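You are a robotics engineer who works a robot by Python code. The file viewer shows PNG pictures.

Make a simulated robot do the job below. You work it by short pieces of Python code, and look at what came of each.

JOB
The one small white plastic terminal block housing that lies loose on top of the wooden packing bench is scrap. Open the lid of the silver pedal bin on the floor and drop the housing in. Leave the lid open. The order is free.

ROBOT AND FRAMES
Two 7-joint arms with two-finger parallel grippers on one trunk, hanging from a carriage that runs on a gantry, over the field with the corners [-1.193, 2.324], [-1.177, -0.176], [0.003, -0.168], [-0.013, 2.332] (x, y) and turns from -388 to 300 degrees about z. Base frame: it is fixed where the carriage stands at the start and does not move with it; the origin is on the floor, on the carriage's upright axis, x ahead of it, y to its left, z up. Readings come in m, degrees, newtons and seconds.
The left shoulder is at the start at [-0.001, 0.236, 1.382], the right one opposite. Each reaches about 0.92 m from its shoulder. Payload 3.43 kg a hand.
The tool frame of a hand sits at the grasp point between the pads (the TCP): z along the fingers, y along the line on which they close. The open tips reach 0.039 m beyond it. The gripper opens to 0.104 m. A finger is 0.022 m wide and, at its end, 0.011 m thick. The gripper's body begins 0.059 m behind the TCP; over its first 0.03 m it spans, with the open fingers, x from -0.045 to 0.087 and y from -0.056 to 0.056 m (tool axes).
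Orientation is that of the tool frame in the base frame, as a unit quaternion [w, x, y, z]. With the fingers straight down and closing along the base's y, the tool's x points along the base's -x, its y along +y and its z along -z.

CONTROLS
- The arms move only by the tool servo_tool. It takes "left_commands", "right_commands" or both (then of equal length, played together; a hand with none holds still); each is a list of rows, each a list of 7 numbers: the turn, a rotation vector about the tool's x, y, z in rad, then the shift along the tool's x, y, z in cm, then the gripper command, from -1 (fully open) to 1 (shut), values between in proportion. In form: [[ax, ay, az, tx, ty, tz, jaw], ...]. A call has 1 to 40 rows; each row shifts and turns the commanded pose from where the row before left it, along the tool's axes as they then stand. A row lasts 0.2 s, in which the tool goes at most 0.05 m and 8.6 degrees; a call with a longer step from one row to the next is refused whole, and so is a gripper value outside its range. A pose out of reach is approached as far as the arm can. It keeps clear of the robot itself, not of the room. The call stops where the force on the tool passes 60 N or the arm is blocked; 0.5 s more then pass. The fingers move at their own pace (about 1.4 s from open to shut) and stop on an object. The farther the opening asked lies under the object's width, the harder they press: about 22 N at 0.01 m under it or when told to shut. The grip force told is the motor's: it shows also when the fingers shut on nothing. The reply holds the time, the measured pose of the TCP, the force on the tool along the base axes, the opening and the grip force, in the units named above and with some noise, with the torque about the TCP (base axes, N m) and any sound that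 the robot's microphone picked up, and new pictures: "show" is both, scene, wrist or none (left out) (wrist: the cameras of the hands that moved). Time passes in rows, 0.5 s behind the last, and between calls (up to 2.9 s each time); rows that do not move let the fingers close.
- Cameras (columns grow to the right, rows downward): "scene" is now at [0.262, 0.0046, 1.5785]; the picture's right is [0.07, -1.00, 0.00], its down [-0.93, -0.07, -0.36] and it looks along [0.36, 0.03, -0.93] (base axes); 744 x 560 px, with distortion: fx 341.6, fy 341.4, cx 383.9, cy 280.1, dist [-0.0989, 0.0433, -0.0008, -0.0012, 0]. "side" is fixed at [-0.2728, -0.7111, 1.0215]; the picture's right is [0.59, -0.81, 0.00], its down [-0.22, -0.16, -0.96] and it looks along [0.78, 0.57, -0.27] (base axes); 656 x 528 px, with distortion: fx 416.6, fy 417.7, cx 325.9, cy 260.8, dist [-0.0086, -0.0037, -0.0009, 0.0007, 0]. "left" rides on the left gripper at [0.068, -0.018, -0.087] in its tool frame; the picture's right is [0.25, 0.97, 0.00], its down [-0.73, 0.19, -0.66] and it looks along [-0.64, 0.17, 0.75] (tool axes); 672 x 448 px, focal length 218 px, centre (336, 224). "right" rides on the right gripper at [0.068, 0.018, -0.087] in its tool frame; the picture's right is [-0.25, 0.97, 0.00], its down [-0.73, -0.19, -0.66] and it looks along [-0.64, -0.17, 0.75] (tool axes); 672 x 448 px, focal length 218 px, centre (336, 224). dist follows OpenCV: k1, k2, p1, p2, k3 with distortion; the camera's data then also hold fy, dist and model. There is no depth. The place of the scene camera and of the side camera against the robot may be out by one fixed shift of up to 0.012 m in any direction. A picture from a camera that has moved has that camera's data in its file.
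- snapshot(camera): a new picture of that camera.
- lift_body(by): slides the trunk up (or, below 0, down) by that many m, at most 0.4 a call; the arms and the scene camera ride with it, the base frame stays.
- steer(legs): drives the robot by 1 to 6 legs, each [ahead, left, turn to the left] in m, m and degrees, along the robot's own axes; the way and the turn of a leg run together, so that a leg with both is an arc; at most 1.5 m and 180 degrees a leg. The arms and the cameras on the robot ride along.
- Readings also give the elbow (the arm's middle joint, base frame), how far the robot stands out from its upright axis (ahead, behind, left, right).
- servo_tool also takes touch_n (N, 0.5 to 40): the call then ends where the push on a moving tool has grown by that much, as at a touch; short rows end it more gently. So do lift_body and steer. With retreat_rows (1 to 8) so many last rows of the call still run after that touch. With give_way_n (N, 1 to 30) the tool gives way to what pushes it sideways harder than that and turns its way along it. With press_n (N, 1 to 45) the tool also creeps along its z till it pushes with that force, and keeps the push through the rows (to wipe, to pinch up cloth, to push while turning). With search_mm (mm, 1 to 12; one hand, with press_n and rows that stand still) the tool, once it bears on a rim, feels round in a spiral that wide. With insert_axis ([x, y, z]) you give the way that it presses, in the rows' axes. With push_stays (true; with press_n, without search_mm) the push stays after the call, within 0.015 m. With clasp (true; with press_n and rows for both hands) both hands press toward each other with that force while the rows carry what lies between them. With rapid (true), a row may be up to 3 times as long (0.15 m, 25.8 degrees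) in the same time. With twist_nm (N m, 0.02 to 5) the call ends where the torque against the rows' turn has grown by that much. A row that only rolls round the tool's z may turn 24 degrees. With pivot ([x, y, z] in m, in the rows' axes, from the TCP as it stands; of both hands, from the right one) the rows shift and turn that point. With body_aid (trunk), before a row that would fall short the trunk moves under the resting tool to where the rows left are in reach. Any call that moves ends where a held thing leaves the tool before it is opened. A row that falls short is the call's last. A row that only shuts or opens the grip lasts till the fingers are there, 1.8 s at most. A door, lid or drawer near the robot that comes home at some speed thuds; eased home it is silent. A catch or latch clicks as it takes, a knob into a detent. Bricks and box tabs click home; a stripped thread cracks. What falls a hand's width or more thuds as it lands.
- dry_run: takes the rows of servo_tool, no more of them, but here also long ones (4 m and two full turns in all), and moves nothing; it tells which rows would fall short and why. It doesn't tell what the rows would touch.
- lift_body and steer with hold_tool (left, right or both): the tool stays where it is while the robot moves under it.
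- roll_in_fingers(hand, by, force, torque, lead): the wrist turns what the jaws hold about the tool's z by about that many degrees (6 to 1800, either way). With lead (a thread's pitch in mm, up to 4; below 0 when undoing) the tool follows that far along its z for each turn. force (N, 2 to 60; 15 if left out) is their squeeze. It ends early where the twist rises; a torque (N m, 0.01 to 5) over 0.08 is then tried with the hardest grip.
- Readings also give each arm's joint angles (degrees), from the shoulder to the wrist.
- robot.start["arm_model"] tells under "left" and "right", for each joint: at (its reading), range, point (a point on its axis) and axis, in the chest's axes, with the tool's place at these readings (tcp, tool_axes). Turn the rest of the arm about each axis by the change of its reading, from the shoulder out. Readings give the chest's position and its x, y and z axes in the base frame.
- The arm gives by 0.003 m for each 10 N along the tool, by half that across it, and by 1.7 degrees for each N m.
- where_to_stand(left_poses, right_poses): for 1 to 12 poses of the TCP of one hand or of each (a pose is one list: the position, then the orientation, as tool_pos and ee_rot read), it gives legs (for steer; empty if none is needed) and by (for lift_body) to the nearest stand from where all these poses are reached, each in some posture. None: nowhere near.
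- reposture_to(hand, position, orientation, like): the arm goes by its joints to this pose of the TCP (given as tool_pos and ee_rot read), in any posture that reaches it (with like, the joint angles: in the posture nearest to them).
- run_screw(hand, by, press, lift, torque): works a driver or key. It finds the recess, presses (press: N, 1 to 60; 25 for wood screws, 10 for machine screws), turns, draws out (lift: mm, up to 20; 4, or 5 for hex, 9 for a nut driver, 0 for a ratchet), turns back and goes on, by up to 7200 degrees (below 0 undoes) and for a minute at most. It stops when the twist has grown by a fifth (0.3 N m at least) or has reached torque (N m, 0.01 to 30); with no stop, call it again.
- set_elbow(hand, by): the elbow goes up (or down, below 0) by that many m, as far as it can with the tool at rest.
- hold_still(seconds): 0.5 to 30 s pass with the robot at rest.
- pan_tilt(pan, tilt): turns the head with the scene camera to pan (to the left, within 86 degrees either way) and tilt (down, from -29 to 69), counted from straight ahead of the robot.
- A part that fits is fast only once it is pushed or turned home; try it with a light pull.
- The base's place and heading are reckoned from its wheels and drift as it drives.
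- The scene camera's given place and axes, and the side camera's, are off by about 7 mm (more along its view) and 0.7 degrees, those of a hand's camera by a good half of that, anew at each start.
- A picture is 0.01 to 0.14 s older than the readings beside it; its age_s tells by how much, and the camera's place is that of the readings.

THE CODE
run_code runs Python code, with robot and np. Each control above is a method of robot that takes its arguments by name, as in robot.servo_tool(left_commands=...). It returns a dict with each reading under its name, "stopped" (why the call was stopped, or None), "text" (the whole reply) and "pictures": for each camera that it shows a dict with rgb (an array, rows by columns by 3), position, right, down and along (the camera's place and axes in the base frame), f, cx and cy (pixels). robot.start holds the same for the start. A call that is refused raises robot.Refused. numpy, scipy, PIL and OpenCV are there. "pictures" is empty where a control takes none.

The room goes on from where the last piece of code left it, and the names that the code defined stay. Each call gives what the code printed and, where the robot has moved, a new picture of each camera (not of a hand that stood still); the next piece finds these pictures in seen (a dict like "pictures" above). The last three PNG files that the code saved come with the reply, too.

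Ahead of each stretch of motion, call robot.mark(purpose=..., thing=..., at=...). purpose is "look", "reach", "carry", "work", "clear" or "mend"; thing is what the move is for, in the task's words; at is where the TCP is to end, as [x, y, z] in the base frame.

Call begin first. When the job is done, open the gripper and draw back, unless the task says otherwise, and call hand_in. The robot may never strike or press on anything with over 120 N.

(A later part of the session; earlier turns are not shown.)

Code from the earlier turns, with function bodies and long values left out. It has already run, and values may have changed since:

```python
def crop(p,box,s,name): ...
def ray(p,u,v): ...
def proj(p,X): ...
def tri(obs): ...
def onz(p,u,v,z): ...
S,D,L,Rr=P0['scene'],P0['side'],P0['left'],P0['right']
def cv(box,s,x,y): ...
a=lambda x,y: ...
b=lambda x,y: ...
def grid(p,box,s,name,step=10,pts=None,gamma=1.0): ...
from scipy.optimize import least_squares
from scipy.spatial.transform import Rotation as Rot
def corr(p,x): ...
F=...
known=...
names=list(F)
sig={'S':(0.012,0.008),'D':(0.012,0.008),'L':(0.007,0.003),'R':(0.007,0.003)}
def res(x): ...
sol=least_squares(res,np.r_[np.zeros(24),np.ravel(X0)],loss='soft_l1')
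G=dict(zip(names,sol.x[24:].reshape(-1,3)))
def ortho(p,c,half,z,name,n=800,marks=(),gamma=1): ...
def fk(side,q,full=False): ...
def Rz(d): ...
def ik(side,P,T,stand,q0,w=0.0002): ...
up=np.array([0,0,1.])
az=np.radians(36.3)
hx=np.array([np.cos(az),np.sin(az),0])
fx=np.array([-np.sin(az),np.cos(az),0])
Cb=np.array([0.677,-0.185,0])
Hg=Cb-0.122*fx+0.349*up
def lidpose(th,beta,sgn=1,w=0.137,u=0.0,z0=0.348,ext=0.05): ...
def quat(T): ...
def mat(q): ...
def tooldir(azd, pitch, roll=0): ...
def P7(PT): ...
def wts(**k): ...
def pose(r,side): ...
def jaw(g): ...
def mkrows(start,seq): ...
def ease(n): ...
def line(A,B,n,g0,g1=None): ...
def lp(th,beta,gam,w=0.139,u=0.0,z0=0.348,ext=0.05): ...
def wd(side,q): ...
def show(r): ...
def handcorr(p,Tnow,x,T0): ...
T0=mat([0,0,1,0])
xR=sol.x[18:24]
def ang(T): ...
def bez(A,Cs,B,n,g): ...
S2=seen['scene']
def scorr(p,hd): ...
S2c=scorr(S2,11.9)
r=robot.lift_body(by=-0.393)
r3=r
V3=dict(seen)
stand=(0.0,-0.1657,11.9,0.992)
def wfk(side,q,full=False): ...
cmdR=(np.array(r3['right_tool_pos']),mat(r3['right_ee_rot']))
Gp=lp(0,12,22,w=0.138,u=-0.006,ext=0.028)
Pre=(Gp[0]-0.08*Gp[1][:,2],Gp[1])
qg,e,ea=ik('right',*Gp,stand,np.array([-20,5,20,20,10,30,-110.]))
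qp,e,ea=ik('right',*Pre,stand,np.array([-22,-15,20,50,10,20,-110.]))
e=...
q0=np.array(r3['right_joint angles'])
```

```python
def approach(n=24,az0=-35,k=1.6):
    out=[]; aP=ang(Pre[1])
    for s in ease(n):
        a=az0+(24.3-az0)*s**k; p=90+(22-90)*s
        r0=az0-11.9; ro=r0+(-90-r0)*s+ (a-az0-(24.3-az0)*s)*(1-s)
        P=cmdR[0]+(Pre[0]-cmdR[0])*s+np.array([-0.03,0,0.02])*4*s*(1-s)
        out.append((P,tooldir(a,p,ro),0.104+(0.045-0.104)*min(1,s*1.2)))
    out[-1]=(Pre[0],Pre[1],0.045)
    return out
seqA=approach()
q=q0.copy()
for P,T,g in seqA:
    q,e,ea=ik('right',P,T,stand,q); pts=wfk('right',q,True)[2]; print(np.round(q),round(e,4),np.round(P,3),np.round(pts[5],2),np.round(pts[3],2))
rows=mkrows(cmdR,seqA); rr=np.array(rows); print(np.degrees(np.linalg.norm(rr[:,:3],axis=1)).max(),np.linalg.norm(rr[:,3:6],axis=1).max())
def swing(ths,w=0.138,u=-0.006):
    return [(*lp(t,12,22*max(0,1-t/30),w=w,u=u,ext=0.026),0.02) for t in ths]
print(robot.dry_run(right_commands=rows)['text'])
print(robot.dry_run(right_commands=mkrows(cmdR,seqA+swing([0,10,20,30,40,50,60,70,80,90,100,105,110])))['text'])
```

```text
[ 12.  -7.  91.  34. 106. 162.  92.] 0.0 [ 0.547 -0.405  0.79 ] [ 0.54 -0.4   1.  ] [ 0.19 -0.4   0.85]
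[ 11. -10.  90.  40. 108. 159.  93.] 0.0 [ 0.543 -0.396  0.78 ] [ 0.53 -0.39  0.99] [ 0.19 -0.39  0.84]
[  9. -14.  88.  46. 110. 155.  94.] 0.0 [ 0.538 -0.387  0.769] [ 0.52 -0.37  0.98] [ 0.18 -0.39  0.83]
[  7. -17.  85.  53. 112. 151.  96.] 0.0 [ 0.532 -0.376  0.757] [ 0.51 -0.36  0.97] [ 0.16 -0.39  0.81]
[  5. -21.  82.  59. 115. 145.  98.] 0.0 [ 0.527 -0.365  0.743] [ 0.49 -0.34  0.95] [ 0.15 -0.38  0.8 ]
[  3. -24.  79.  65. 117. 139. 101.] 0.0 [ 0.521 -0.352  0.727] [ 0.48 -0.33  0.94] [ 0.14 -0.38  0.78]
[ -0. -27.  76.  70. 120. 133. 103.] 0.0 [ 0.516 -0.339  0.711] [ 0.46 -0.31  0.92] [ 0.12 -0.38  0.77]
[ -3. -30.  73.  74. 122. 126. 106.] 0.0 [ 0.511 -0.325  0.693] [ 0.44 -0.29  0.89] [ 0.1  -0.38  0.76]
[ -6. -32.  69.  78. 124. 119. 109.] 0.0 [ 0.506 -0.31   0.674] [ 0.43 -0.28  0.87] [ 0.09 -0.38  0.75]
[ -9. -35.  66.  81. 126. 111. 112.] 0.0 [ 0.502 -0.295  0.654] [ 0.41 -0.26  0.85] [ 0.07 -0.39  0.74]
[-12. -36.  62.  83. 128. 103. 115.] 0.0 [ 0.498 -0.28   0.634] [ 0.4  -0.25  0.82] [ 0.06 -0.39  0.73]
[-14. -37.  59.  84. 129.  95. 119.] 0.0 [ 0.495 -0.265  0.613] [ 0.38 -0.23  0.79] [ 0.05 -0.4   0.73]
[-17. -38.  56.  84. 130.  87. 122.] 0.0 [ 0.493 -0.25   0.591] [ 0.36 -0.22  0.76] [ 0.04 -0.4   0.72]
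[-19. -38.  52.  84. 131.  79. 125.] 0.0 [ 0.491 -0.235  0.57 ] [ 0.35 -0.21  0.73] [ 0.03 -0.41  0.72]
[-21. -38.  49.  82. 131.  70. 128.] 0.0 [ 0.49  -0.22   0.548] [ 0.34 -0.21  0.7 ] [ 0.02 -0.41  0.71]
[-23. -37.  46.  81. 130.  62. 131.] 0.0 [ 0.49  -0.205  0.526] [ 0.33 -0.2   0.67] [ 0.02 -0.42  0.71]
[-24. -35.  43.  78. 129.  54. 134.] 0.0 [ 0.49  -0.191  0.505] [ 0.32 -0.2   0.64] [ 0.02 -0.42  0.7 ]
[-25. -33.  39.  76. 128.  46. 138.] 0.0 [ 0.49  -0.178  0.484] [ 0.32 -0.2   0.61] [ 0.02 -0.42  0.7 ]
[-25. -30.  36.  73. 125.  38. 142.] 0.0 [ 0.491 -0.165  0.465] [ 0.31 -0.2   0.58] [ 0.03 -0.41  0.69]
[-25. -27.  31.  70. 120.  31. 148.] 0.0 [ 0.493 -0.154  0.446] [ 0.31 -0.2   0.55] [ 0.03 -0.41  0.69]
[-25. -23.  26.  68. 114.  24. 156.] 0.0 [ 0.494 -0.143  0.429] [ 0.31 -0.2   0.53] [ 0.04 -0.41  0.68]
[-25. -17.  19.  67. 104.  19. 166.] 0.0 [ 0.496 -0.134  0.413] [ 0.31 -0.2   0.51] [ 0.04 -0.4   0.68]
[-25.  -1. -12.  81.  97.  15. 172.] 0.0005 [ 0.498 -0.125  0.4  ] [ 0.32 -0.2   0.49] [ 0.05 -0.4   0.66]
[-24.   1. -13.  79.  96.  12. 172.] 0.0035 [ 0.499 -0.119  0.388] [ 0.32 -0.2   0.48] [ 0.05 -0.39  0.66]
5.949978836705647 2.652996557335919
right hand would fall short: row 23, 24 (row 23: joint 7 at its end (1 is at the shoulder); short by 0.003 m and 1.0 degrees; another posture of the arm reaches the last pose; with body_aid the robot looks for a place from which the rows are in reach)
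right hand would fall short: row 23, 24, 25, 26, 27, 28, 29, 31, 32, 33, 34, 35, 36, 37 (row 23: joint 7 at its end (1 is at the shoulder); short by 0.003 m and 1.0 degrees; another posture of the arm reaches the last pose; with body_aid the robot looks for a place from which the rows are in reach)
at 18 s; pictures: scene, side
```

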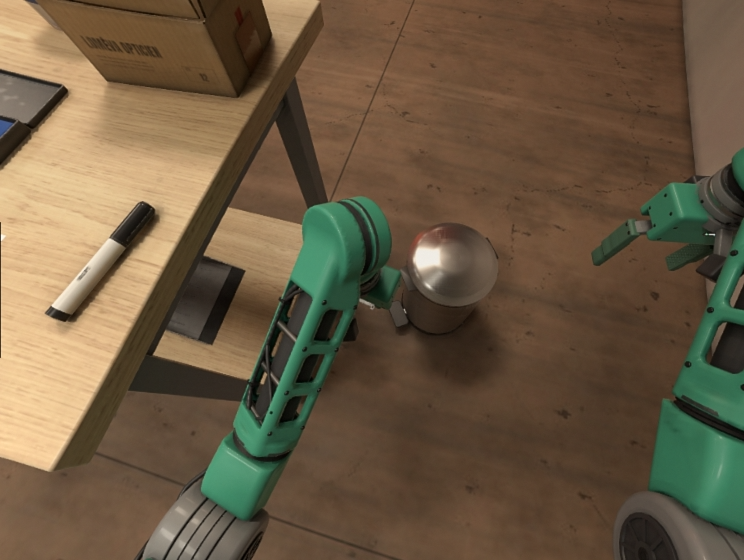

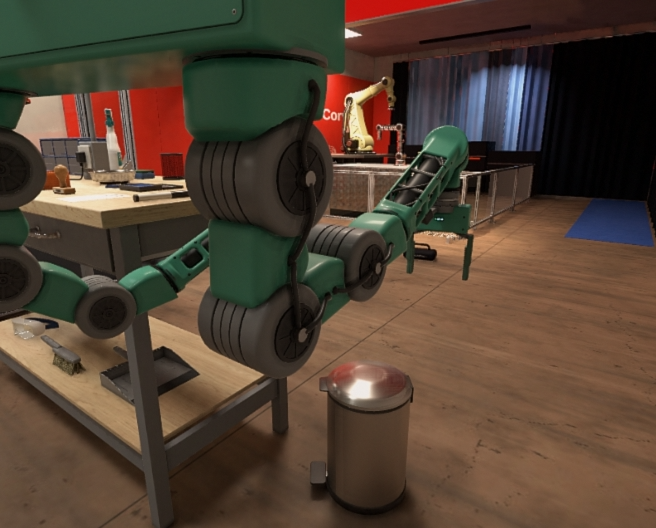

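```python
def lp2(th,beta,gam,w=0.138,u=0.0,z0=0.348,ext=0.026,roll=90):
    T=tooldir(np.degrees(az)-beta,gam,roll); tip=Cb+w*fx+u*hx+z0*up
    Rm=Rot.from_rotvec(hx*np.radians(th)).as_matrix()
    return Hg+Rm@(tip-ext*T[:,2]-Hg),Rm@T
def approach2(Pre,aE,pE,rE,n=22,az0=0,g1=0.045):
    out=[]
    for s in ease(n):
        a=az0+(aE-az0)*s; p=90+(pE-90)*s; r0=az0-11.9; ro=r0+(rE-r0)*s
        P=cmdR[0]+(Pre[0]-cmdR[0])*s+np.array([-0.015,0,0.02])*4*s*(1-s)
        out.append((P,tooldir(a,p,ro),0.104+(g1-0.104)*min(1,s*1.2)))
    return out
for b0,b1,g0,g1 in [(12,12,22,0),(12,25,22,0),(20,20,22,0),(20,30,22,0),(15,25,22,10),(25,25,25,12)]:
    Gp=lp2(0,b0,g0,ext=0.028); Pre=(Gp[0]-0.08*Gp[1][:,2],Gp[1])
    sA=approach2(Pre,36.3-b0,g0,90)
    ths=[0,7,15,22,30,37,45,52,60,67,75,82,90,97,104,110]
    sw=[(*lp2(t,b0+(b1-b0)*min(1,t/30),g0+(g1-g0)*min(1,t/30)),0.02) for t in ths]
    print((b0,b1,g0,g1),robot.dry_run(right_commands=mkrows(cmdR,sA+sw))['text'])
    q=q0.copy(); o=[]
    for i,(P,T,g) in enumerate(sA+sw):
        q,e,ea=ik('right',P,T,stand,q)
        if i>=21 and (i-21)%2==1: o.append((list(np.round(q[4:]).astype(int).tolist()),round(e*1000)))
    print('    ',o)
```

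```text
(12, 12, 22, 0) right hand would fall short: row 10, 11, 12, 13, 14, 15, 16, 17, 18, 19, 20, 21, 22, 23, 24, 25, 26, 27, 28, 29, 30, 31, 32, 33, 34, 35, 36, 37, 38 (row 10: joint 7 at its end (1 is at the shoulder); short by 0.023 m and 5.0 degrees; another posture of the arm reaches the last pose; with body_aid the robot looks for a place from which the rows are in reach)
     [([164, 94, 172], 125), ([164, 111, 172], 128), ([164, 128, 172], 137), ([164, 146, 172], 143), ([164, 162, 172], 148), ([164, 164, 172], 141), ([164, 164, 172], 153), ([164, 164, 172], 183)]
(12, 25, 22, 0) right hand would fall short: row 10, 11, 12, 13, 14, 15, 16, 17, 18, 19, 20, 21, 22, 23, 24, 25, 26, 27, 28, 29, 30, 31, 32, 33, 34, 35, 36, 37, 38 (row 10: joint 7 at its end (1 is at the shoulder); short by 0.023 m and 5.0 degrees; another posture of the arm reaches the last pose; with body_aid the robot looks for a place from which the rows are in reach)
     [([164, 94, 172], 125), ([164, 110, 172], 133), ([164, 125, 172], 143), ([164, 144, 172], 146), ([164, 159, 172], 147), ([164, 164, 172], 141), ([164, 164, 172], 152), ([164, 164, 172], 182)]
(20, 20, 22, 0) right hand would fall short: row 10, 11, 12, 13, 14, 15, 16, 17, 18, 19, 20, 21, 22, 23, 24, 25, 26, 27, 28, 29, 30, 31, 32, 33, 34, 35, 36, 37, 38 (row 10: joint 7 at its end (1 is at the shoulder); short by 0.029 m and 6.0 degrees; another posture of the arm reaches the last pose; with body_aid the robot looks for a place from which the rows are in reach)
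     [([164, 93, 172], 132), ([164, 110, 172], 134), ([164, 126, 172], 140), ([164, 145, 172], 144), ([164, 160, 172], 147), ([164, 164, 172], 141), ([164, 164, 172], 152), ([164, 164, 172], 182)]
(20, 30, 22, 0) right hand would fall short: row 10, 11, 12, 13, 14, 15, 16, 17, 18, 19, 20, 21, 22, 23, 24, 25, 26, 27, 28, 29, 30, 31, 32, 33, 34, 35, 36, 37, 38 (row 10: joint 7 at its end (1 is at the shoulder); short by 0.029 m and 6.0 degrees; another posture of the arm reaches the last pose; with body_aid the robot looks for a place from which the rows are in reach)
     [([164, 93, 172], 132), ([164, 109, 172], 137), ([164, 125, 172], 145), ([164, 143, 172], 147), ([164, 158, 172], 146), ([164, 164, 172], 142), ([164, 164, 172], 152), ([164, 164, 172], 181)]
(15, 25, 22, 10) right hand would fall short: row 10, 11, 12, 13, 14, 15, 16, 17, 18, 19, 20, 21, 22, 23, 24, 25, 26, 27, 28, 29, 30, 31, 32, 33, 34, 35, 36, 37, 38 (row 10: joint 7 at its end (1 is at the shoulder); short by 0.025 m and 5.0 degrees; no clear posture reaches the last pose from here; it does with the tool turned by [-16.0, 0.0, -26.0] degrees about the base axes; with body_aid the robot looks for a place from which the rows are in reach)
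     [([164, 93, 172], 128), ([164, 112, 172], 132), ([164, 129, 172], 138), ([164, 146, 172], 138), ([164, 160, 172], 138), ([164, 164, 172], 135), ([164, 164, 172], 150), ([164, 164, 172], 182)]
(25, 25, 25, 12) right hand would fall short: row 10, 11, 12, 13, 14, 15, 16, 17, 18, 19, 20, 21, 22, 23, 24, 25, 26, 27, 28, 29, 30, 31, 32, 33, 34, 35, 36, 37, 38 (row 10: joint 7 at its end (1 is at the shoulder); short by 0.03 m and 6.0 degrees; no clear posture reaches the last pose from here; it does with the tool turned by [-16.0, 0.0, -26.0] degrees about the base axes; with body_aid the robot looks for a place from which the rows are in reach)
     [([164, 95, 172], 137), ([164, 113, 172], 136), ([164, 130, 172], 137), ([164, 147, 172], 137), ([164, 160, 172], 136), ([164, 164, 172], 133), ([164, 164, 172], 149), ([164, 164, 172], 182)]
at 18 s; pictures: scene, side
```

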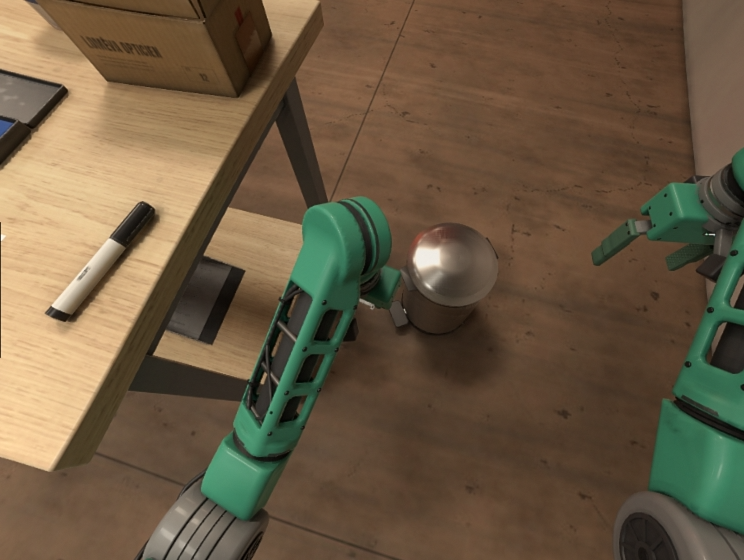

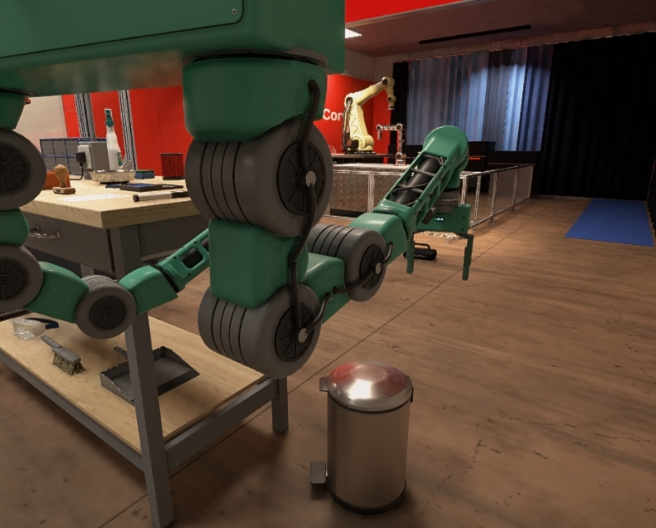

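```python
def approach3(Pre,aE,pE,rE,n=38,az0=-10,g1=0.045):
    ss=np.linspace(0,1,201); Ts=[]
    for s in ss:
        a=az0+(aE-az0)*s; p=90+(pE-90)*s; r0=az0-11.9; ro=r0+(rE-r0)*s
        Ts.append((a,p,ro))
    Ms=[tooldir(*t) for t in Ts]
    d=np.r_[0,np.cumsum([Rot.from_matrix(Ms[i].T@Ms[i+1]).magnitude() for i in range(200)])]
    wts_=np.ones(n); wts_[[0,-1]]=0.4; wts_[[1,-2]]=0.75
    out=[]
    for c_ in np.cumsum(wts_)/wts_.sum():
        s=np.interp(c_*d[-1],d,ss); t=[np.interp(s,ss,[x[i] for x in Ts]) for i in range(3)]
        P=cmdR[0]+(Pre[0]-cmdR[0])*s+np.array([-0.015,0,0.02])*4*s*(1-s)
        out.append((P,tooldir(*t),0.104+(g1-0.104)*min(1,s*1.2)))
    return out,np.degrees(d[-1])
for b0,b1,g0,g1 in [(8,8,22,0),(12,12,22,0),(12,25,22,0),(20,20,22,0),(20,30,22,0),(15,25,22,10),(25,25,25,12)]:
    Gp=lp2(0,b0,g0,ext=0.028); Pre=(Gp[0]-0.08*Gp[1][:,2],Gp[1])
    sA,tot=approach3(Pre,36.3-b0,g0,-270,n=20)
    ths=[0,5,10,15,20,25,30,36,42,48,54,60,67,75,82,90,97,104,110]
    sw=[(*lp2(t,b0+(b1-b0)*min(1,t/30),g0+(g1-g0)*min(1,t/30)),0.02) for t in ths]
    print((b0,b1,g0,g1),round(tot),robot.dry_run(right_commands=mkrows(cmdR,sA+sw))['text'])
    q=q0.copy(); o=[]
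    for i,(P,T,g) in enumerate(sA+sw):
        q,e,ea=ik('right',P,T,stand,q)
        if i>=19 and (i-19)%2==1: o.append((list(np.round(q[4:]).astype(int).tolist()),round(e*1000)))
    print('    ',o)
```

```text
(8, 8, 22, 0) 287 right hand would fall short: row 32, 33, 34, 35, 36, 37, 38, 39 (row 32: joint 4, 7 at its end (1 is at the shoulder); short by 0.02 m and 4.0 degrees; another posture of the arm reaches the last pose; with body_aid the robot looks for a place from which the rows are in reach)
     [([9, 17, 75], 0), ([-9, 16, 101], 0), ([-17, 19, 116], 0), ([-15, 21, 123], 0), ([-49, 14, 172], 0), ([-48, 29, 172], 0), ([-38, 31, 172], 9), ([-22, 26, 172], 20), ([104, -50, 102], 0), ([112, -58, 107], 0)]
(12, 12, 22, 0) 284 right hand would fall short: row 32, 33, 34, 35, 36, 37, 38, 39 (row 32: joint 4, 7 at its end (1 is at the shoulder); short by 0.023 m and 5.0 degrees; another posture of the arm reaches the last pose; with body_aid the robot looks for a place from which the rows are in reach)
     [([27, 20, 58], 0), ([17, 16, 78], 0), ([7, 16, 96], 0), ([6, 17, 106], 0), ([-34, 9, 160], 0), ([-44, 23, 172], 0), ([-33, 23, 172], 10), ([-15, 16, 172], 20), ([97, -50, 107], 0), ([106, -58, 111], 0)]
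(12, 25, 22, 0) 284 every row is in reach
     [([27, 20, 58], 0), ([40, 19, 56], 0), ([56, 20, 49], 0), ([72, 24, 39], 0), ([108, 14, 18], 0), ([127, 1, 15], 0), ([66, -16, 92], 0), ([72, -35, 108], 0), ([81, -51, 119], 0), ([90, -62, 123], 0)]
(20, 20, 22, 0) 278 every row is in reach
     [([46, 29, 40], 0), ([51, 23, 45], 0), ([51, 20, 53], 0), ([52, 19, 60], 0), ([76, 6, 52], 0), ([82, -5, 62], 0), ([82, -19, 78], 0), ([85, -35, 95], 0), ([90, -50, 110], 0), ([97, -60, 117], 0)]
(20, 30, 22, 0) 278 right hand would fall short: row 32, 33, 34, 35, 36, 37, 38, 39 (row 32: joint 3, 4, 5 at its end (1 is at the shoulder); short by 0.009 m and 2.0 degrees; another posture of the arm reaches the last pose; with body_aid the robot looks for a place from which the rows are in reach)
     [([46, 29, 40], 0), ([58, 27, 37], 0), ([68, 28, 34], 0), ([78, 31, 30], 0), ([112, 22, 10], 0), ([155, 17, -22], 0), ([164, 13, -19], 7), ([164, 21, -13], 17), ([164, 28, -7], 25), ([164, 77, -33], 33)]
(15, 25, 22, 10) 282 right hand would fall short: row 30, 31, 32, 33, 34, 35, 36, 37, 38, 39 (row 30: joint 4 at its end (1 is at the shoulder); short by 0.025 m and 5.0 degrees; no clear posture reaches the last pose from here; it does with the tool turned by [-16.0, 0.0, -26.0] degrees about the base axes; with body_aid the robot looks for a place from which the rows are in reach)
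     [([37, 23, 49], 0), ([59, 16, 38], 0), ([79, 14, 29], 0), ([94, 14, 22], 0), ([108, 1, 23], 0), ([60, -16, 88], 0), ([69, -33, 97], 0), ([79, -51, 109], 0), ([90, -65, 118], 0), ([98, -73, 122], 4)]
(25, 25, 25, 12) 273 right hand would fall short: row 29, 30, 31, 32, 33, 34, 35, 36, 37, 38, 39 (row 29: joint 4 at its end (1 is at the shoulder); short by 0.008 m and 2.0 degrees; no clear posture reaches the last pose from here; it does with the tool turned by [-16.0, 0.0, -26.0] degrees about the base axes; with body_aid the robot looks for a place from which the rows are in reach)
     [([62, 32, 27], 0), ([80, 24, 18], 0), ([94, 18, 13], 0), ([107, 12, 10], 0), ([164, 2, -33], 1), ([164, 7, -26], 10), ([164, 11, -18], 19), ([164, 12, -7], 29), ([91, -68, 117], 0), ([99, -75, 122], 8)]
at 18 s; pictures: scene, side
```

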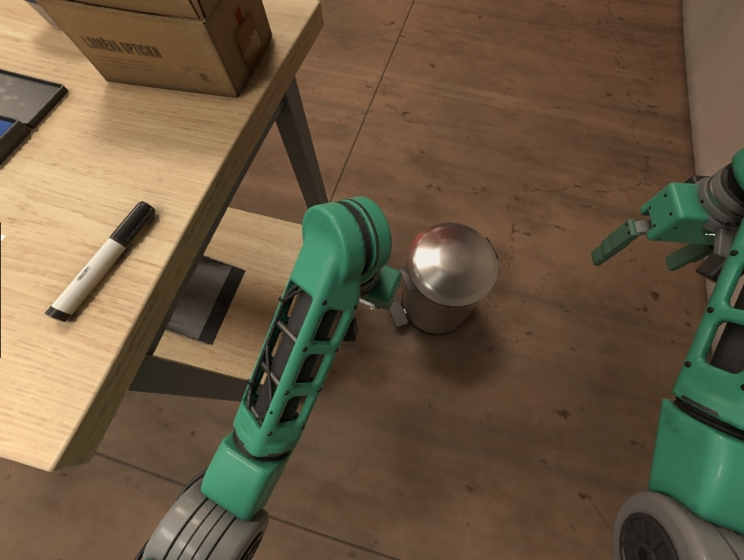

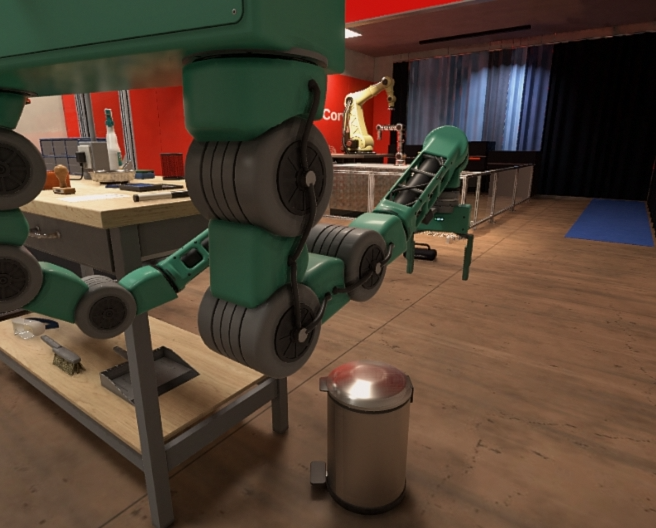

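```python
b0,g0=13,22
Gp=lp2(0,b0,g0,u=-0.004,ext=0.028); Pre=(Gp[0]-0.08*Gp[1][:,2],Gp[1])
sA20,_=approach3(Pre,36.3-b0,g0,-270,n=20)
for b1,g1 in [(17,0),(20,0),(23,0),(26,0),(20,-4),(20,4)]:
    sw=[(*lp2(t,b0+(b1-b0)*min(1,t/30),g0+(g1-g0)*min(1,t/30)),0.02) for t in ths]
    print(b1,g1,robot.dry_run(right_commands=mkrows(cmdR,sA20+sw))['text'][:110])
sA,tot=approach3(Pre,36.3-b0,g0,-270,n=37)
rows=mkrows(cmdR,sA); rr=np.array(rows); mx=np.degrees(np.linalg.norm(rr[:,:3],axis=1)).max(); print(mx,np.linalg.norm(rr[:,3:6],axis=1).max())
d=robot.dry_run(right_commands=rows)['text']; print(d)
if 'every row' in d and mx<8.55:
    robot.mark(purpose='reach',thing='lid of the pedal bin',at=list(map(float,Pre[0])))
    r=robot.servo_tool(right_commands=rows); show(r); cmdR=Pre
    print(Pre[0],ang(Pre[1]),ang(mat(r['right_ee_rot'])))
```

```text
17 0 every row is in reach
20 0 every row is in reach
23 0 every row is in reach
26 0 every row is in reach
20 -4 every row is in reach
20 4 every row is in reach
8.020570679769662 1.6615921946739594
every row is in reach
time: 25.6
left_tool_pos: [0.4259, -0.0301, 0.6661]
left_ee_rot: [0.043, 0.069, 0.997, -0.004]
left_ft_force: [0.4, 0.4, -0.1]
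left_wrist_torque: [0.0, 0.01, -0.01]
left_finger_gap: 0.0407
left_grasp_force: 21.3
left_joint angles: [-23.1, -8.1, 50.9, 74.7, 119.9, 147.7, 123.3]
left_elbow: [0.0609, 0.0419, 0.7386]
right_tool_pos: [0.4988, -0.1155, 0.3873]
right_ee_rot: [0.308, 0.456, 0.694, 0.465]
right_ft_force: [0.2, -0.3, -0.9]
right_wrist_torque: [-0.01, 0.02, 0.01]
right_finger_gap: 0.0453
right_grasp_force: 0.1
right_joint angles: [-25.3, -6.3, 5.1, 64.8, 70.7, 15.5, 17.2]
right_elbow: [0.061, -0.3895, 0.6671]
right joints allow a turn about the tool's z of: [160.0, -230.0]
trunk travel left (down, up): [-0.004, 0.636]
robot x, y, heading: [-0.0014, -0.1687, 11.8]
stands out: [0.54, 0.109, 0.329, 0.33]
chest position: [-0.0013, -0.1671, 0.9923]
chest axes: [[0.9784, 0.2065, 0.0], [-0.2065, 0.9784, -0.0001], [0.0, 0.0, 1.0]]
head pan, tilt: [4.2, 68.8]
[ 0.5001 -0.1158  0.3885] [23. 22. 90.] [23. 22. 90.]
at 26 s; pictures: scene, right, side
```

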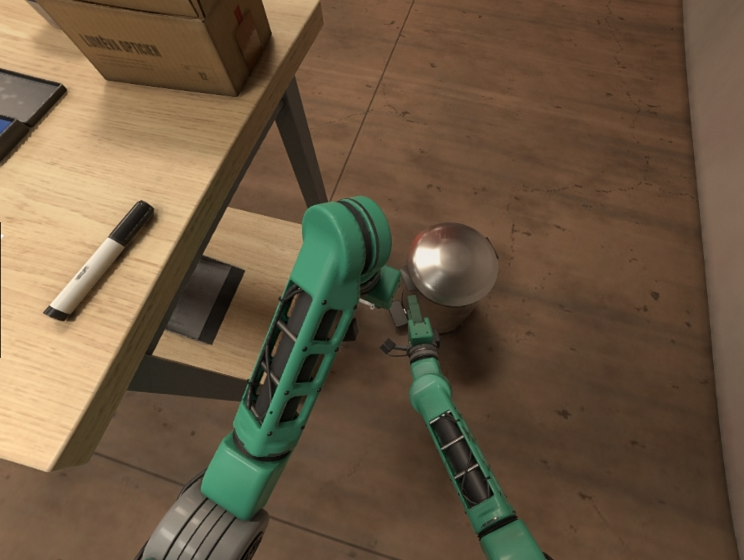

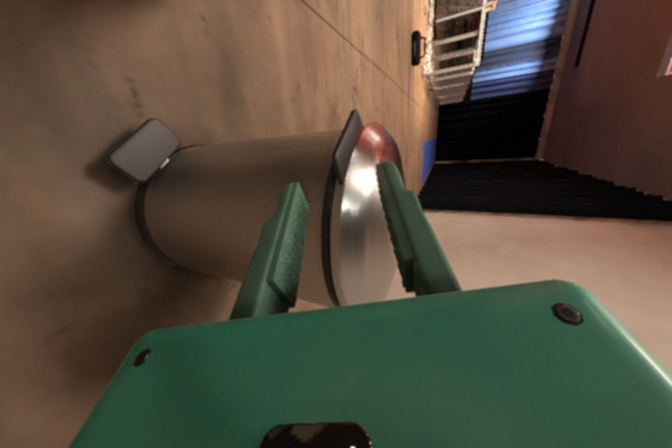

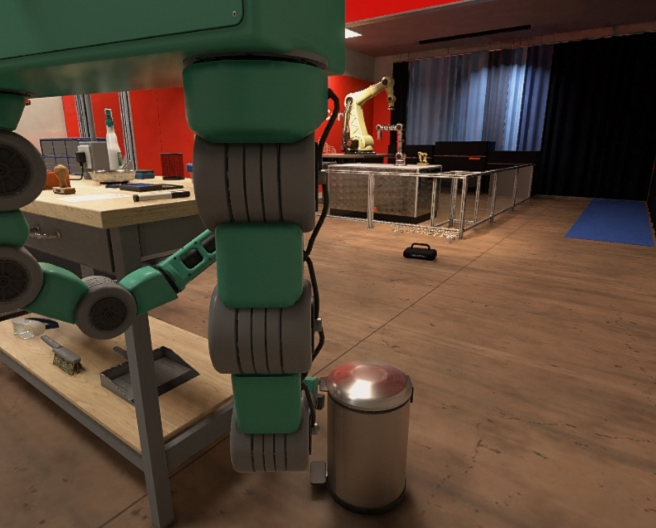

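```python
r4=r; V4=dict(seen)
R4=handcorr(V4['right'],pose(r4,'right')[1],xR,T0); S4=scorr(V4['scene'],11.9)
def B3(u,w,z): return Cb+u*hx+w*fx+z*up
def uwz(P): P=np.array(P)-Cb; return np.array([P@hx,P@fx,P[2]])
tabpts=[B3(-.033,.1437,.35),B3(.033,.1437,.35),B3(-.033,.121,.35),B3(.033,.121,.35)]
circ=lambda R,z,n=60:[B3(R*np.cos(t),R*np.sin(t),z) for t in np.linspace(0,2*np.pi,n,endpoint=False)]
def fing(P,T,g):
    e=0.039-0.19*(0.104-g)
    return [P+T@[sx*.011,sy*g/2,e] for sx in(1,-1) for sy in(1,-1)]
grid(R4,(270,95,420,245),7,'a.png',pts=np.r_[proj(R4,tabpts),proj(R4,fing(*pose(r4,'right'),0.0453))],gamma=.7)
grid(S4,(380,215,510,345),8,'b.png',pts=np.r_[proj(S4,tabpts+circ(.1255,.352)+[G['hinA'],G['hinB']]),proj(S4,fing(*pose(r4,'right'),0.0453))],gamma=.7)
grid(R4,(100,90,420,320),3,'c.png',step=20,pts=proj(R4,circ(.1255,.348,120)),gamma=.7)
print(proj(R4,tabpts)); print(uwz(G['tabA']),uwz(G['tabB']),uwz(G['hinA']),uwz(G['hinB']))
```

```text
[[326.6397 152.4404]
 [349.0281 105.0932]
 [335.8094 173.1103]
 [355.1705 126.6118]]
[0.033  0.1434 0.3503] [-0.0329  0.144   0.3502] [ 0.0363 -0.1237  0.3544] [-0.032  -0.1232  0.3545]
at 26 s; pictures: a.png, b.png, c.png
```

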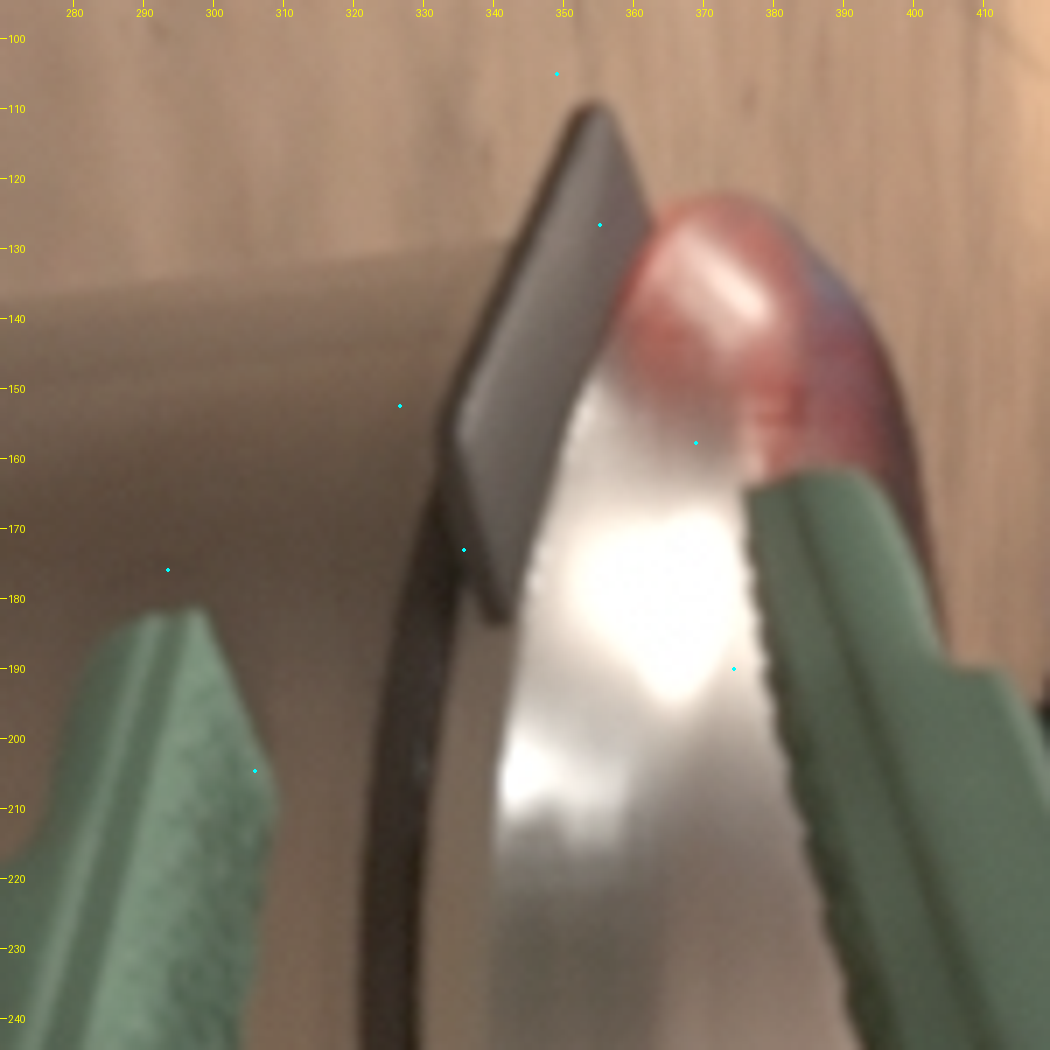

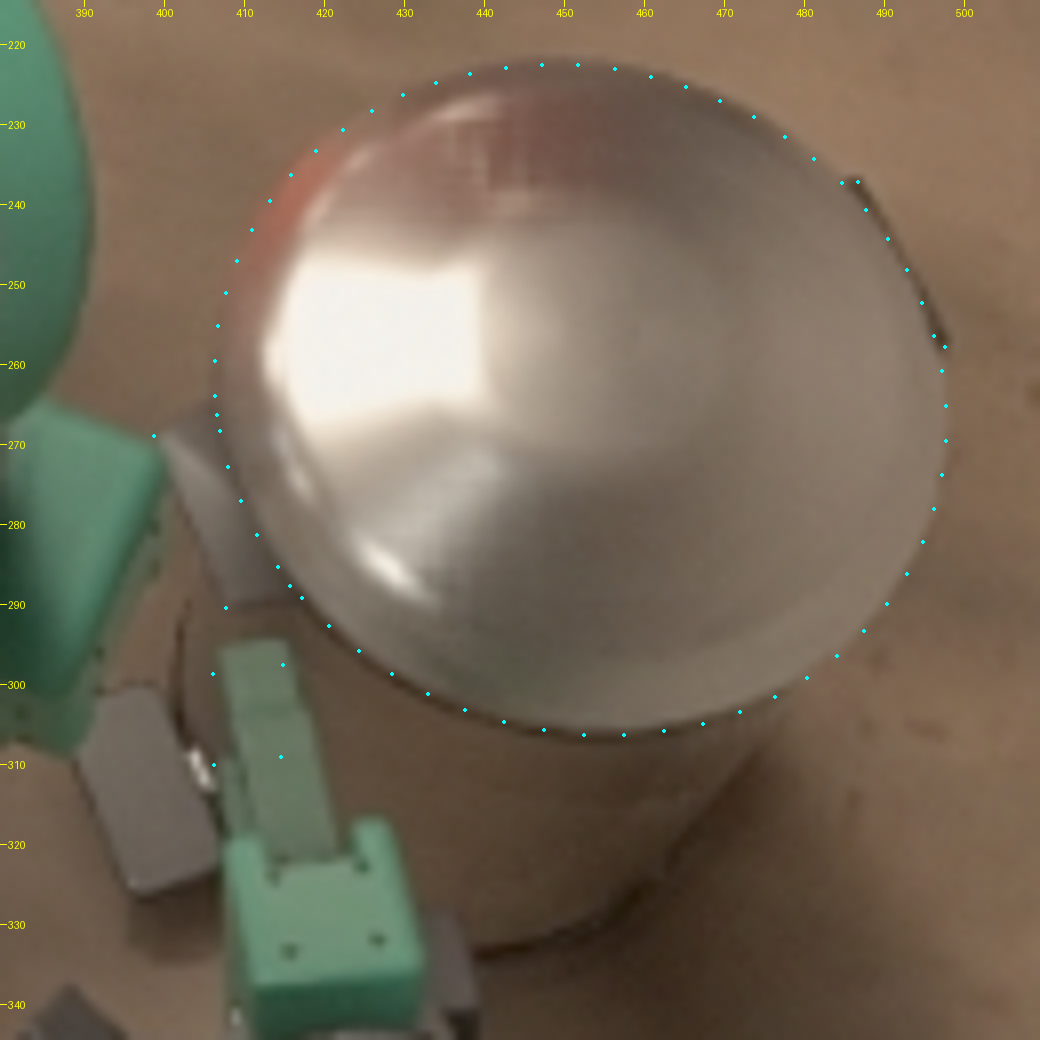

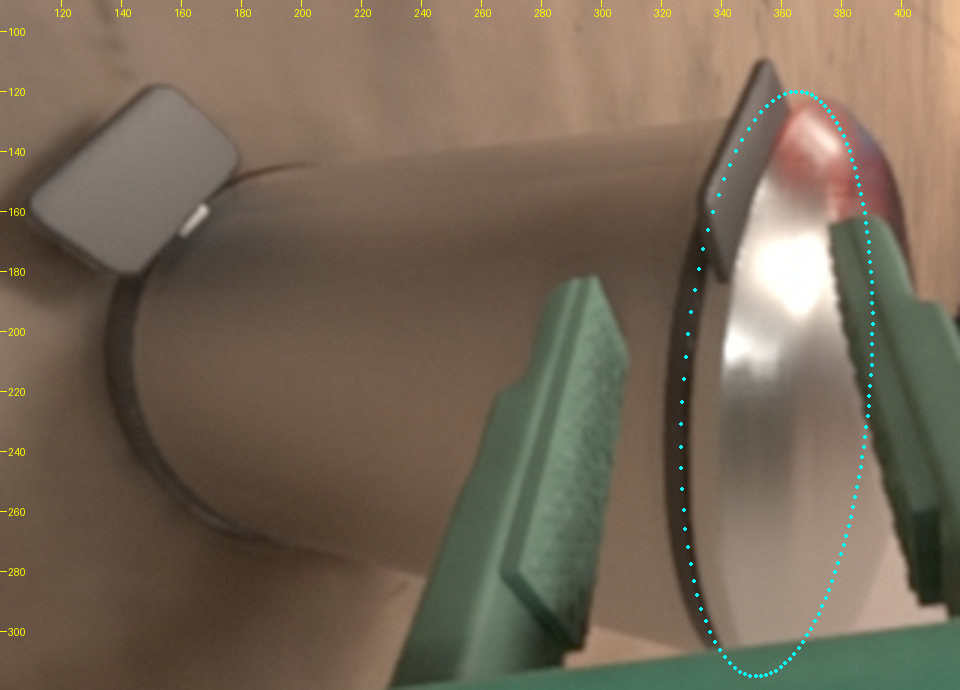

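```python
grid(Rr,(225,130,465,250),5,'a.png',gamma=.7)
grid(V3['right'],(360,40,520,190),7,'b.png',gamma=.7)
grid(V4['side'],(295,355,425,430),8,'c.png',gamma=.7)
```

```text
at 26 s; pictures: a.png, b.png, c.png
```

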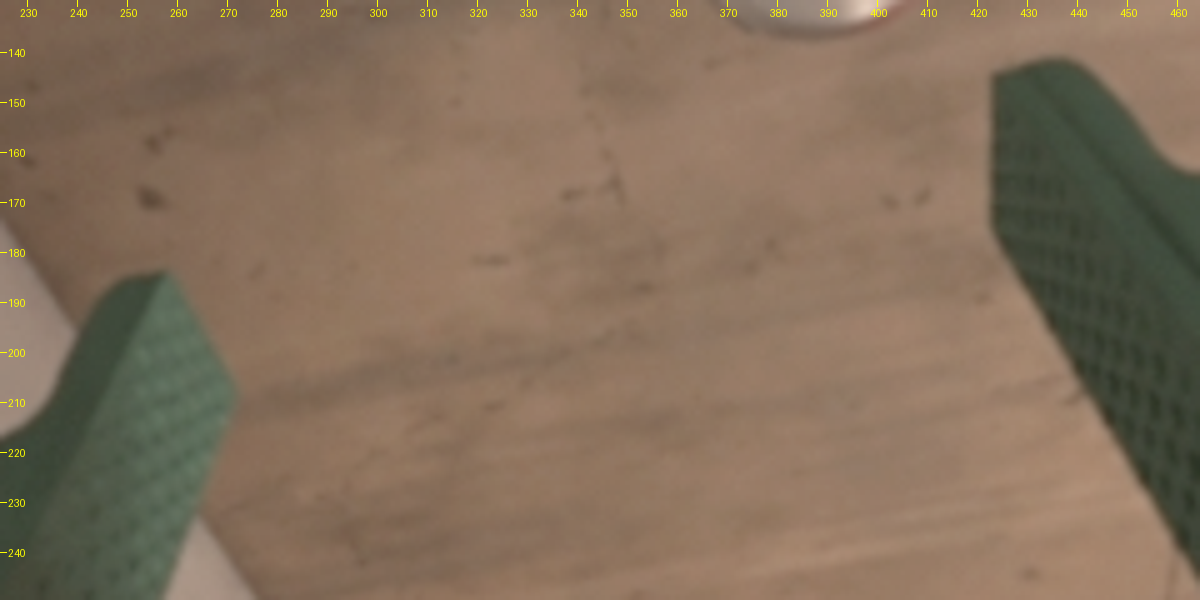

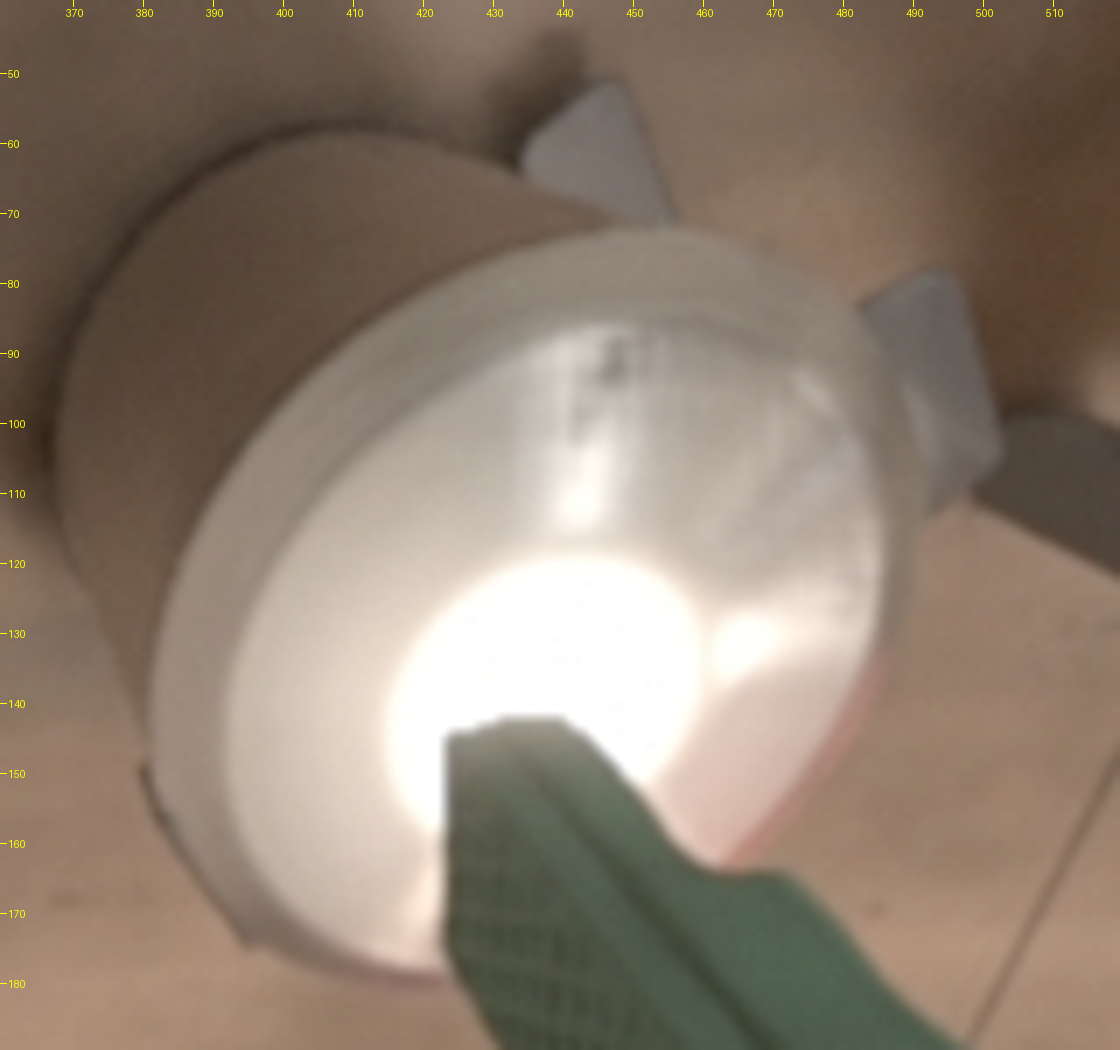

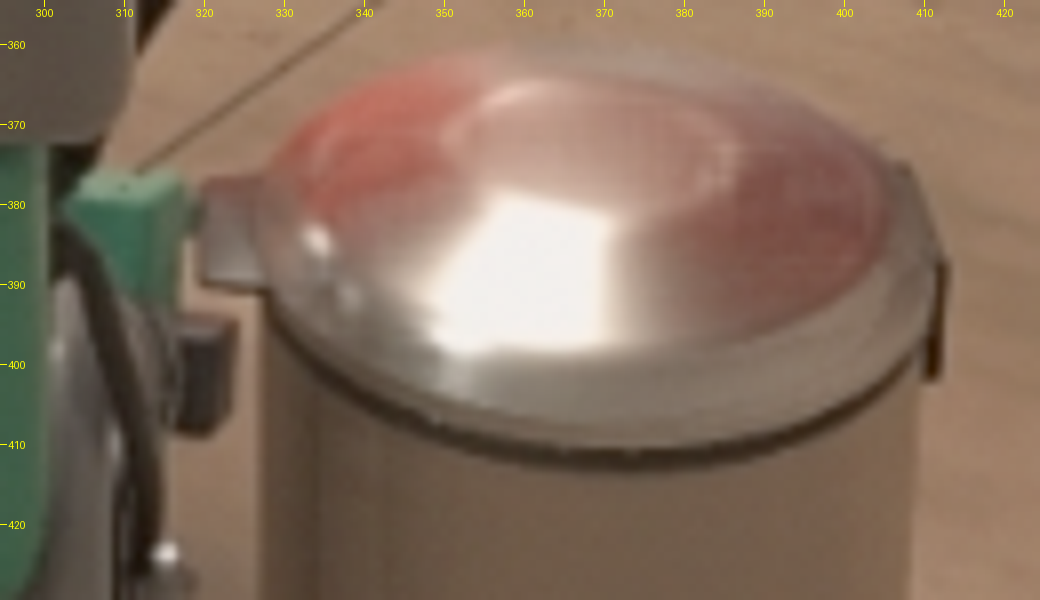

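```python
views={'S':(S,'S',np.eye(3)),'D':(D,'D',np.eye(3)),'L':(L,'L',np.eye(3)),'R':(Rr,'R',np.eye(3)),
 'R3':(V3['right'],'R',pose(r3,'right')[1]@T0.T),'R4':(V4['right'],'R',pose(r4,'right')[1]@T0.T),'S4':(V4['scene'],'S',Rz(11.9))}
F2={k:dict(v) for k,v in F.items()}
F2['tabA'].update(R4=(354.3,107.5),R3=(503.5,106),S4=(399.6,268.2))
F2['tabB'].update(R4=(334.2,156.5),R3=(495.5,76.8),S4=(408.5,289.6))
F2['hinA'].update(R3=(394.5,175),S4=(486.5,236.5)); F2['hinB'].update(R3=(379.5,149),S4=(498,257.5))
F2['pedal'].update(R4=(144.5,149.8),S4=(398.4,313))
F2['tfar'].update(S4=(319,1.5))
del F2['tfar']['S4']
ci={'S':0,'D':1,'L':2,'R':3}
fobs=[('R',pose(robot.start,'right'),0.104,[(1,-1,258.3,183.3),(-1,-1,272,209),(1,1,422.7,144.3),(-1,1,422.7,175)]),
      ('R4',pose(r4,'right'),0.0453,[(1,-1,298,181.3),(-1,-1,309.3,209.5),(1,1,375.5,164.3)])]
def mk(x):
    out={}
    for v,(p,c,Q) in views.items():
        y=x[6*ci[c]:6*ci[c]+6]; sh=Q@y[3:]
        if v in('R3','R4','S4'): sh=sh+np.r_[x[27:29],0]
        out[v]=corr(p,np.r_[Q@y[:3],sh])
    return out
def res2(x):
    cs=mk(x); r=[]
    for c,i in ci.items(): r+=list(x[6*i:6*i+3]/sig[c][0])+list(x[6*i+3:6*i+6]/sig[c][1])
    hw,e0,e1=x[24:27]; r+=[(hw-.010)/.001,(e0-.0385)/.0007,(e1-.028)/.003]+list(x[27:29]/.003)
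    g=dict(zip(names,x[29:].reshape(-1,3)))
    for n in names:
        for c,uv in F2[n].items(): r+=list((proj(cs[c],g[n])[0]-uv)/0.7)
    for c,Xk,uv in known: r+=list((proj(cs[c],Xk)[0]-uv)/(1.0 if c=='D' else 3))
    for (v,(P,T),gp,obs),e in zip(fobs,(e0,e1)):
        for sx,sy,u,vv in obs: r+=list((proj(cs[v],P+T@[sx*hw,sy*gp/2,e])[0]-(u,vv))/0.8)
    r+=[(g['tfar'][2]-g['tnear'][2])/.001,(g['tfar'][2]-g['box'][2])/.001,g['foot'][2]/.003,(g['tabA'][2]-g['tabB'][2])/.0005,(g['hinA'][2]-g['hinB'][2])/.001,(g['box'][2]-0.9005)/.002]
    return np.array(r)
sol2=least_squares(res2,np.r_[sol.x[:24],.01,.039,.028,0,0,sol.x[24:]],loss='soft_l1'); x=sol2.x
print(sol2.cost,x[24:29]); C2=mk(x); G2=dict(zip(names,x[29:].reshape(-1,3)))
for c,i in ci.items(): print(c,np.degrees(x[6*i:6*i+3]),x[6*i+3:6*i+6])
for n in('tabA','tabB','hinA','hinB','pedal'): print(n,uwz(G2[n]-np.r_[x[27:29],0]),{c:np.round(proj(C2[c],G2[n])[0]-uv,1).tolist() for c,uv in F2[n].items()})
for (v,(P,T),gp,obs),e in zip(fobs,x[25:27]):
    print([np.round(proj(C2[v],P+T@[sx*x[24],sy*gp/2,e])[0]-(u,vv),1).tolist() for sx,sy,u,vv in obs])
```

```text
34.49966655420381 [ 0.0104  0.0383  0.0259 -0.0017  0.    ]
S [ 0.2354 -0.267  -0.1563] [-0.0024 -0.0071  0.0072]
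D [-0.1421  0.1357 -0.5819] [-0.0024 -0.0013  0.0059]
L [ 0.3712  0.3124 -0.0631] [-0.0001  0.0014 -0.0004]
R [-0.0891 -0.741   0.3282] [-0.0028 -0.0021 -0.0019]
tabA [0.0316 0.1434 0.3544] {'S': [0.1, -0.2], 'L': [0.1, 0.1], 'R': [0.6, -0.8], 'D': [0.2, -0.1], 'R4': [0.8, 0.0], 'R3': [-1.2, -0.8], 'S4': [-0.6, -0.1]}
tabB [-0.0343  0.1434  0.3546] {'S': [0.1, -0.7], 'L': [-0.5, -0.1], 'R': [0.1, -0.8], 'D': [0.1, -0.5], 'R4': [-0.5, -0.1], 'R3': [-0.6, 0.4], 'S4': [-0.4, 0.1]}
hinA [ 0.0351 -0.1233  0.3561] {'S': [0.2, 0.1], 'L': [0.3, 0.1], 'R': [-0.5, 0.2], 'D': [-0.5, 0.0], 'R3': [0.1, 0.1], 'S4': [0.3, 0.0]}
hinB [-0.0344 -0.1232  0.3561] {'S': [0.6, -0.3], 'L': [-0.1, -0.3], 'R': [-0.6, -0.2], 'D': [-0.4, 0.9], 'R3': [1.8, 6.9], 'S4': [0.1, 0.0]}
pedal [-0.0043  0.1505  0.0413] {'S': [0.2, 0.0], 'L': [0.2, 0.1], 'R': [-0.2, 0.8], 'D': [-0.1, -0.3], 'R4': [-0.1, 0.2], 'S4': [-1.0, 0.3]}
[[0.0, -0.0], [0.3, -1.1], [0.4, -0.2], [-0.0, 0.5]]
[[-0.1, 0.7], [0.2, -0.3], [-1.0, -0.2]]
at 26 s; pictures: none, as the robot has not moved
```

```python
Hg=Cb-0.121*fx+0.351*up
xR2=x[18:24]; xS2=x[0:6]; xD2=x[6:12]; xL2=x[12:18]
def ee(g): return 0.026+0.2*(g-0.045)
Gp=lp2(0,13,22,w=0.1365,u=-0.005,z0=0.349,ext=ee(0.042))
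seq=line(cmdR,Gp,10,0.045,0.042)
rows=mkrows(cmdR,seq); print(robot.dry_run(right_commands=rows)['text'],Gp[0])
robot.mark(purpose='reach',thing='lid of the pedal bin',at=list(map(float,Gp[0])))
r=robot.servo_tool(right_commands=rows,touch_n=4.0,show='both'); show(r)
if r['stopped'] is None: cmdR=Gp
def rc(r,p): return handcorr(p,pose(r,'right')[1],xR2,T0)
def sc(p): return corr(p,np.r_[Rz(11.9)@xS2[:3],Rz(11.9)@xS2[3:]+np.r_[x[27:29],0]])
def lidpts(th,pts):
    Rm=Rot.from_rotvec(hx*np.radians(th)).as_matrix(); return [Hg+Rm@(p-Hg) for p in pts]
tabpts=[B3(-.0343,.1434,.3545),B3(.0316,.1434,.3545),B3(-.0343,.121,.3545),B3(.0316,.121,.3545)]
Rc=rc(r,r['pictures']['right']); Sc=sc(r['pictures']['scene'])
grid(Rc,(260,110,430,280),6,'a.png',pts=proj(Rc,tabpts),gamma=.7)
grid(Sc,(380,240,460,330),10,'b.png',pts=proj(Sc,tabpts),gamma=.7)
```

```text
every row is in reach [ 0.5705 -0.0873  0.3585]
time: 29.3
left_tool_pos: [0.4257, -0.03, 0.6661]
left_ee_rot: [0.043, 0.069, 0.997, -0.004]
left_ft_force: [-0.4, 0.9, 0.3]
left_wrist_torque: [0.03, -0.04, 0.01]
left_finger_gap: 0.0407
left_grasp_force: 22.5
left_joint angles: [-23.1, -8.1, 50.9, 74.7, 119.9, 147.7, 123.3]
left_elbow: [0.0609, 0.0419, 0.7386]
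right_tool_pos: [0.5711, -0.0871, 0.3574]
right_ee_rot: [0.308, 0.456, 0.693, 0.466]
right_ft_force: [0.3, -1.6, 0.9]
right_wrist_torque: [0.01, -0.01, -0.02]
right_finger_gap: 0.0432
right_grasp_force: 0.0
right_joint angles: [-22.4, 21.9, -9.8, 41.5, 31.6, 20.1, 53.7]
right_elbow: [0.1593, -0.3248, 0.6929]
right joints allow a turn about the tool's z of: [120.0, -230.0]
trunk travel left (down, up): [-0.004, 0.636]
robot x, y, heading: [-0.0014, -0.1687, 11.8]
stands out: [0.615, 0.109, 0.329, 0.328]
chest position: [-0.0014, -0.167, 0.9923]
chest axes: [[0.9784, 0.2065, -0.0001], [-0.2065, 0.9784, 0.0], [0.0001, 0.0, 1.0]]
head pan, tilt: [4.2, 68.8]
at 29 s; pictures: scene, right, side, a.png, b.png
```

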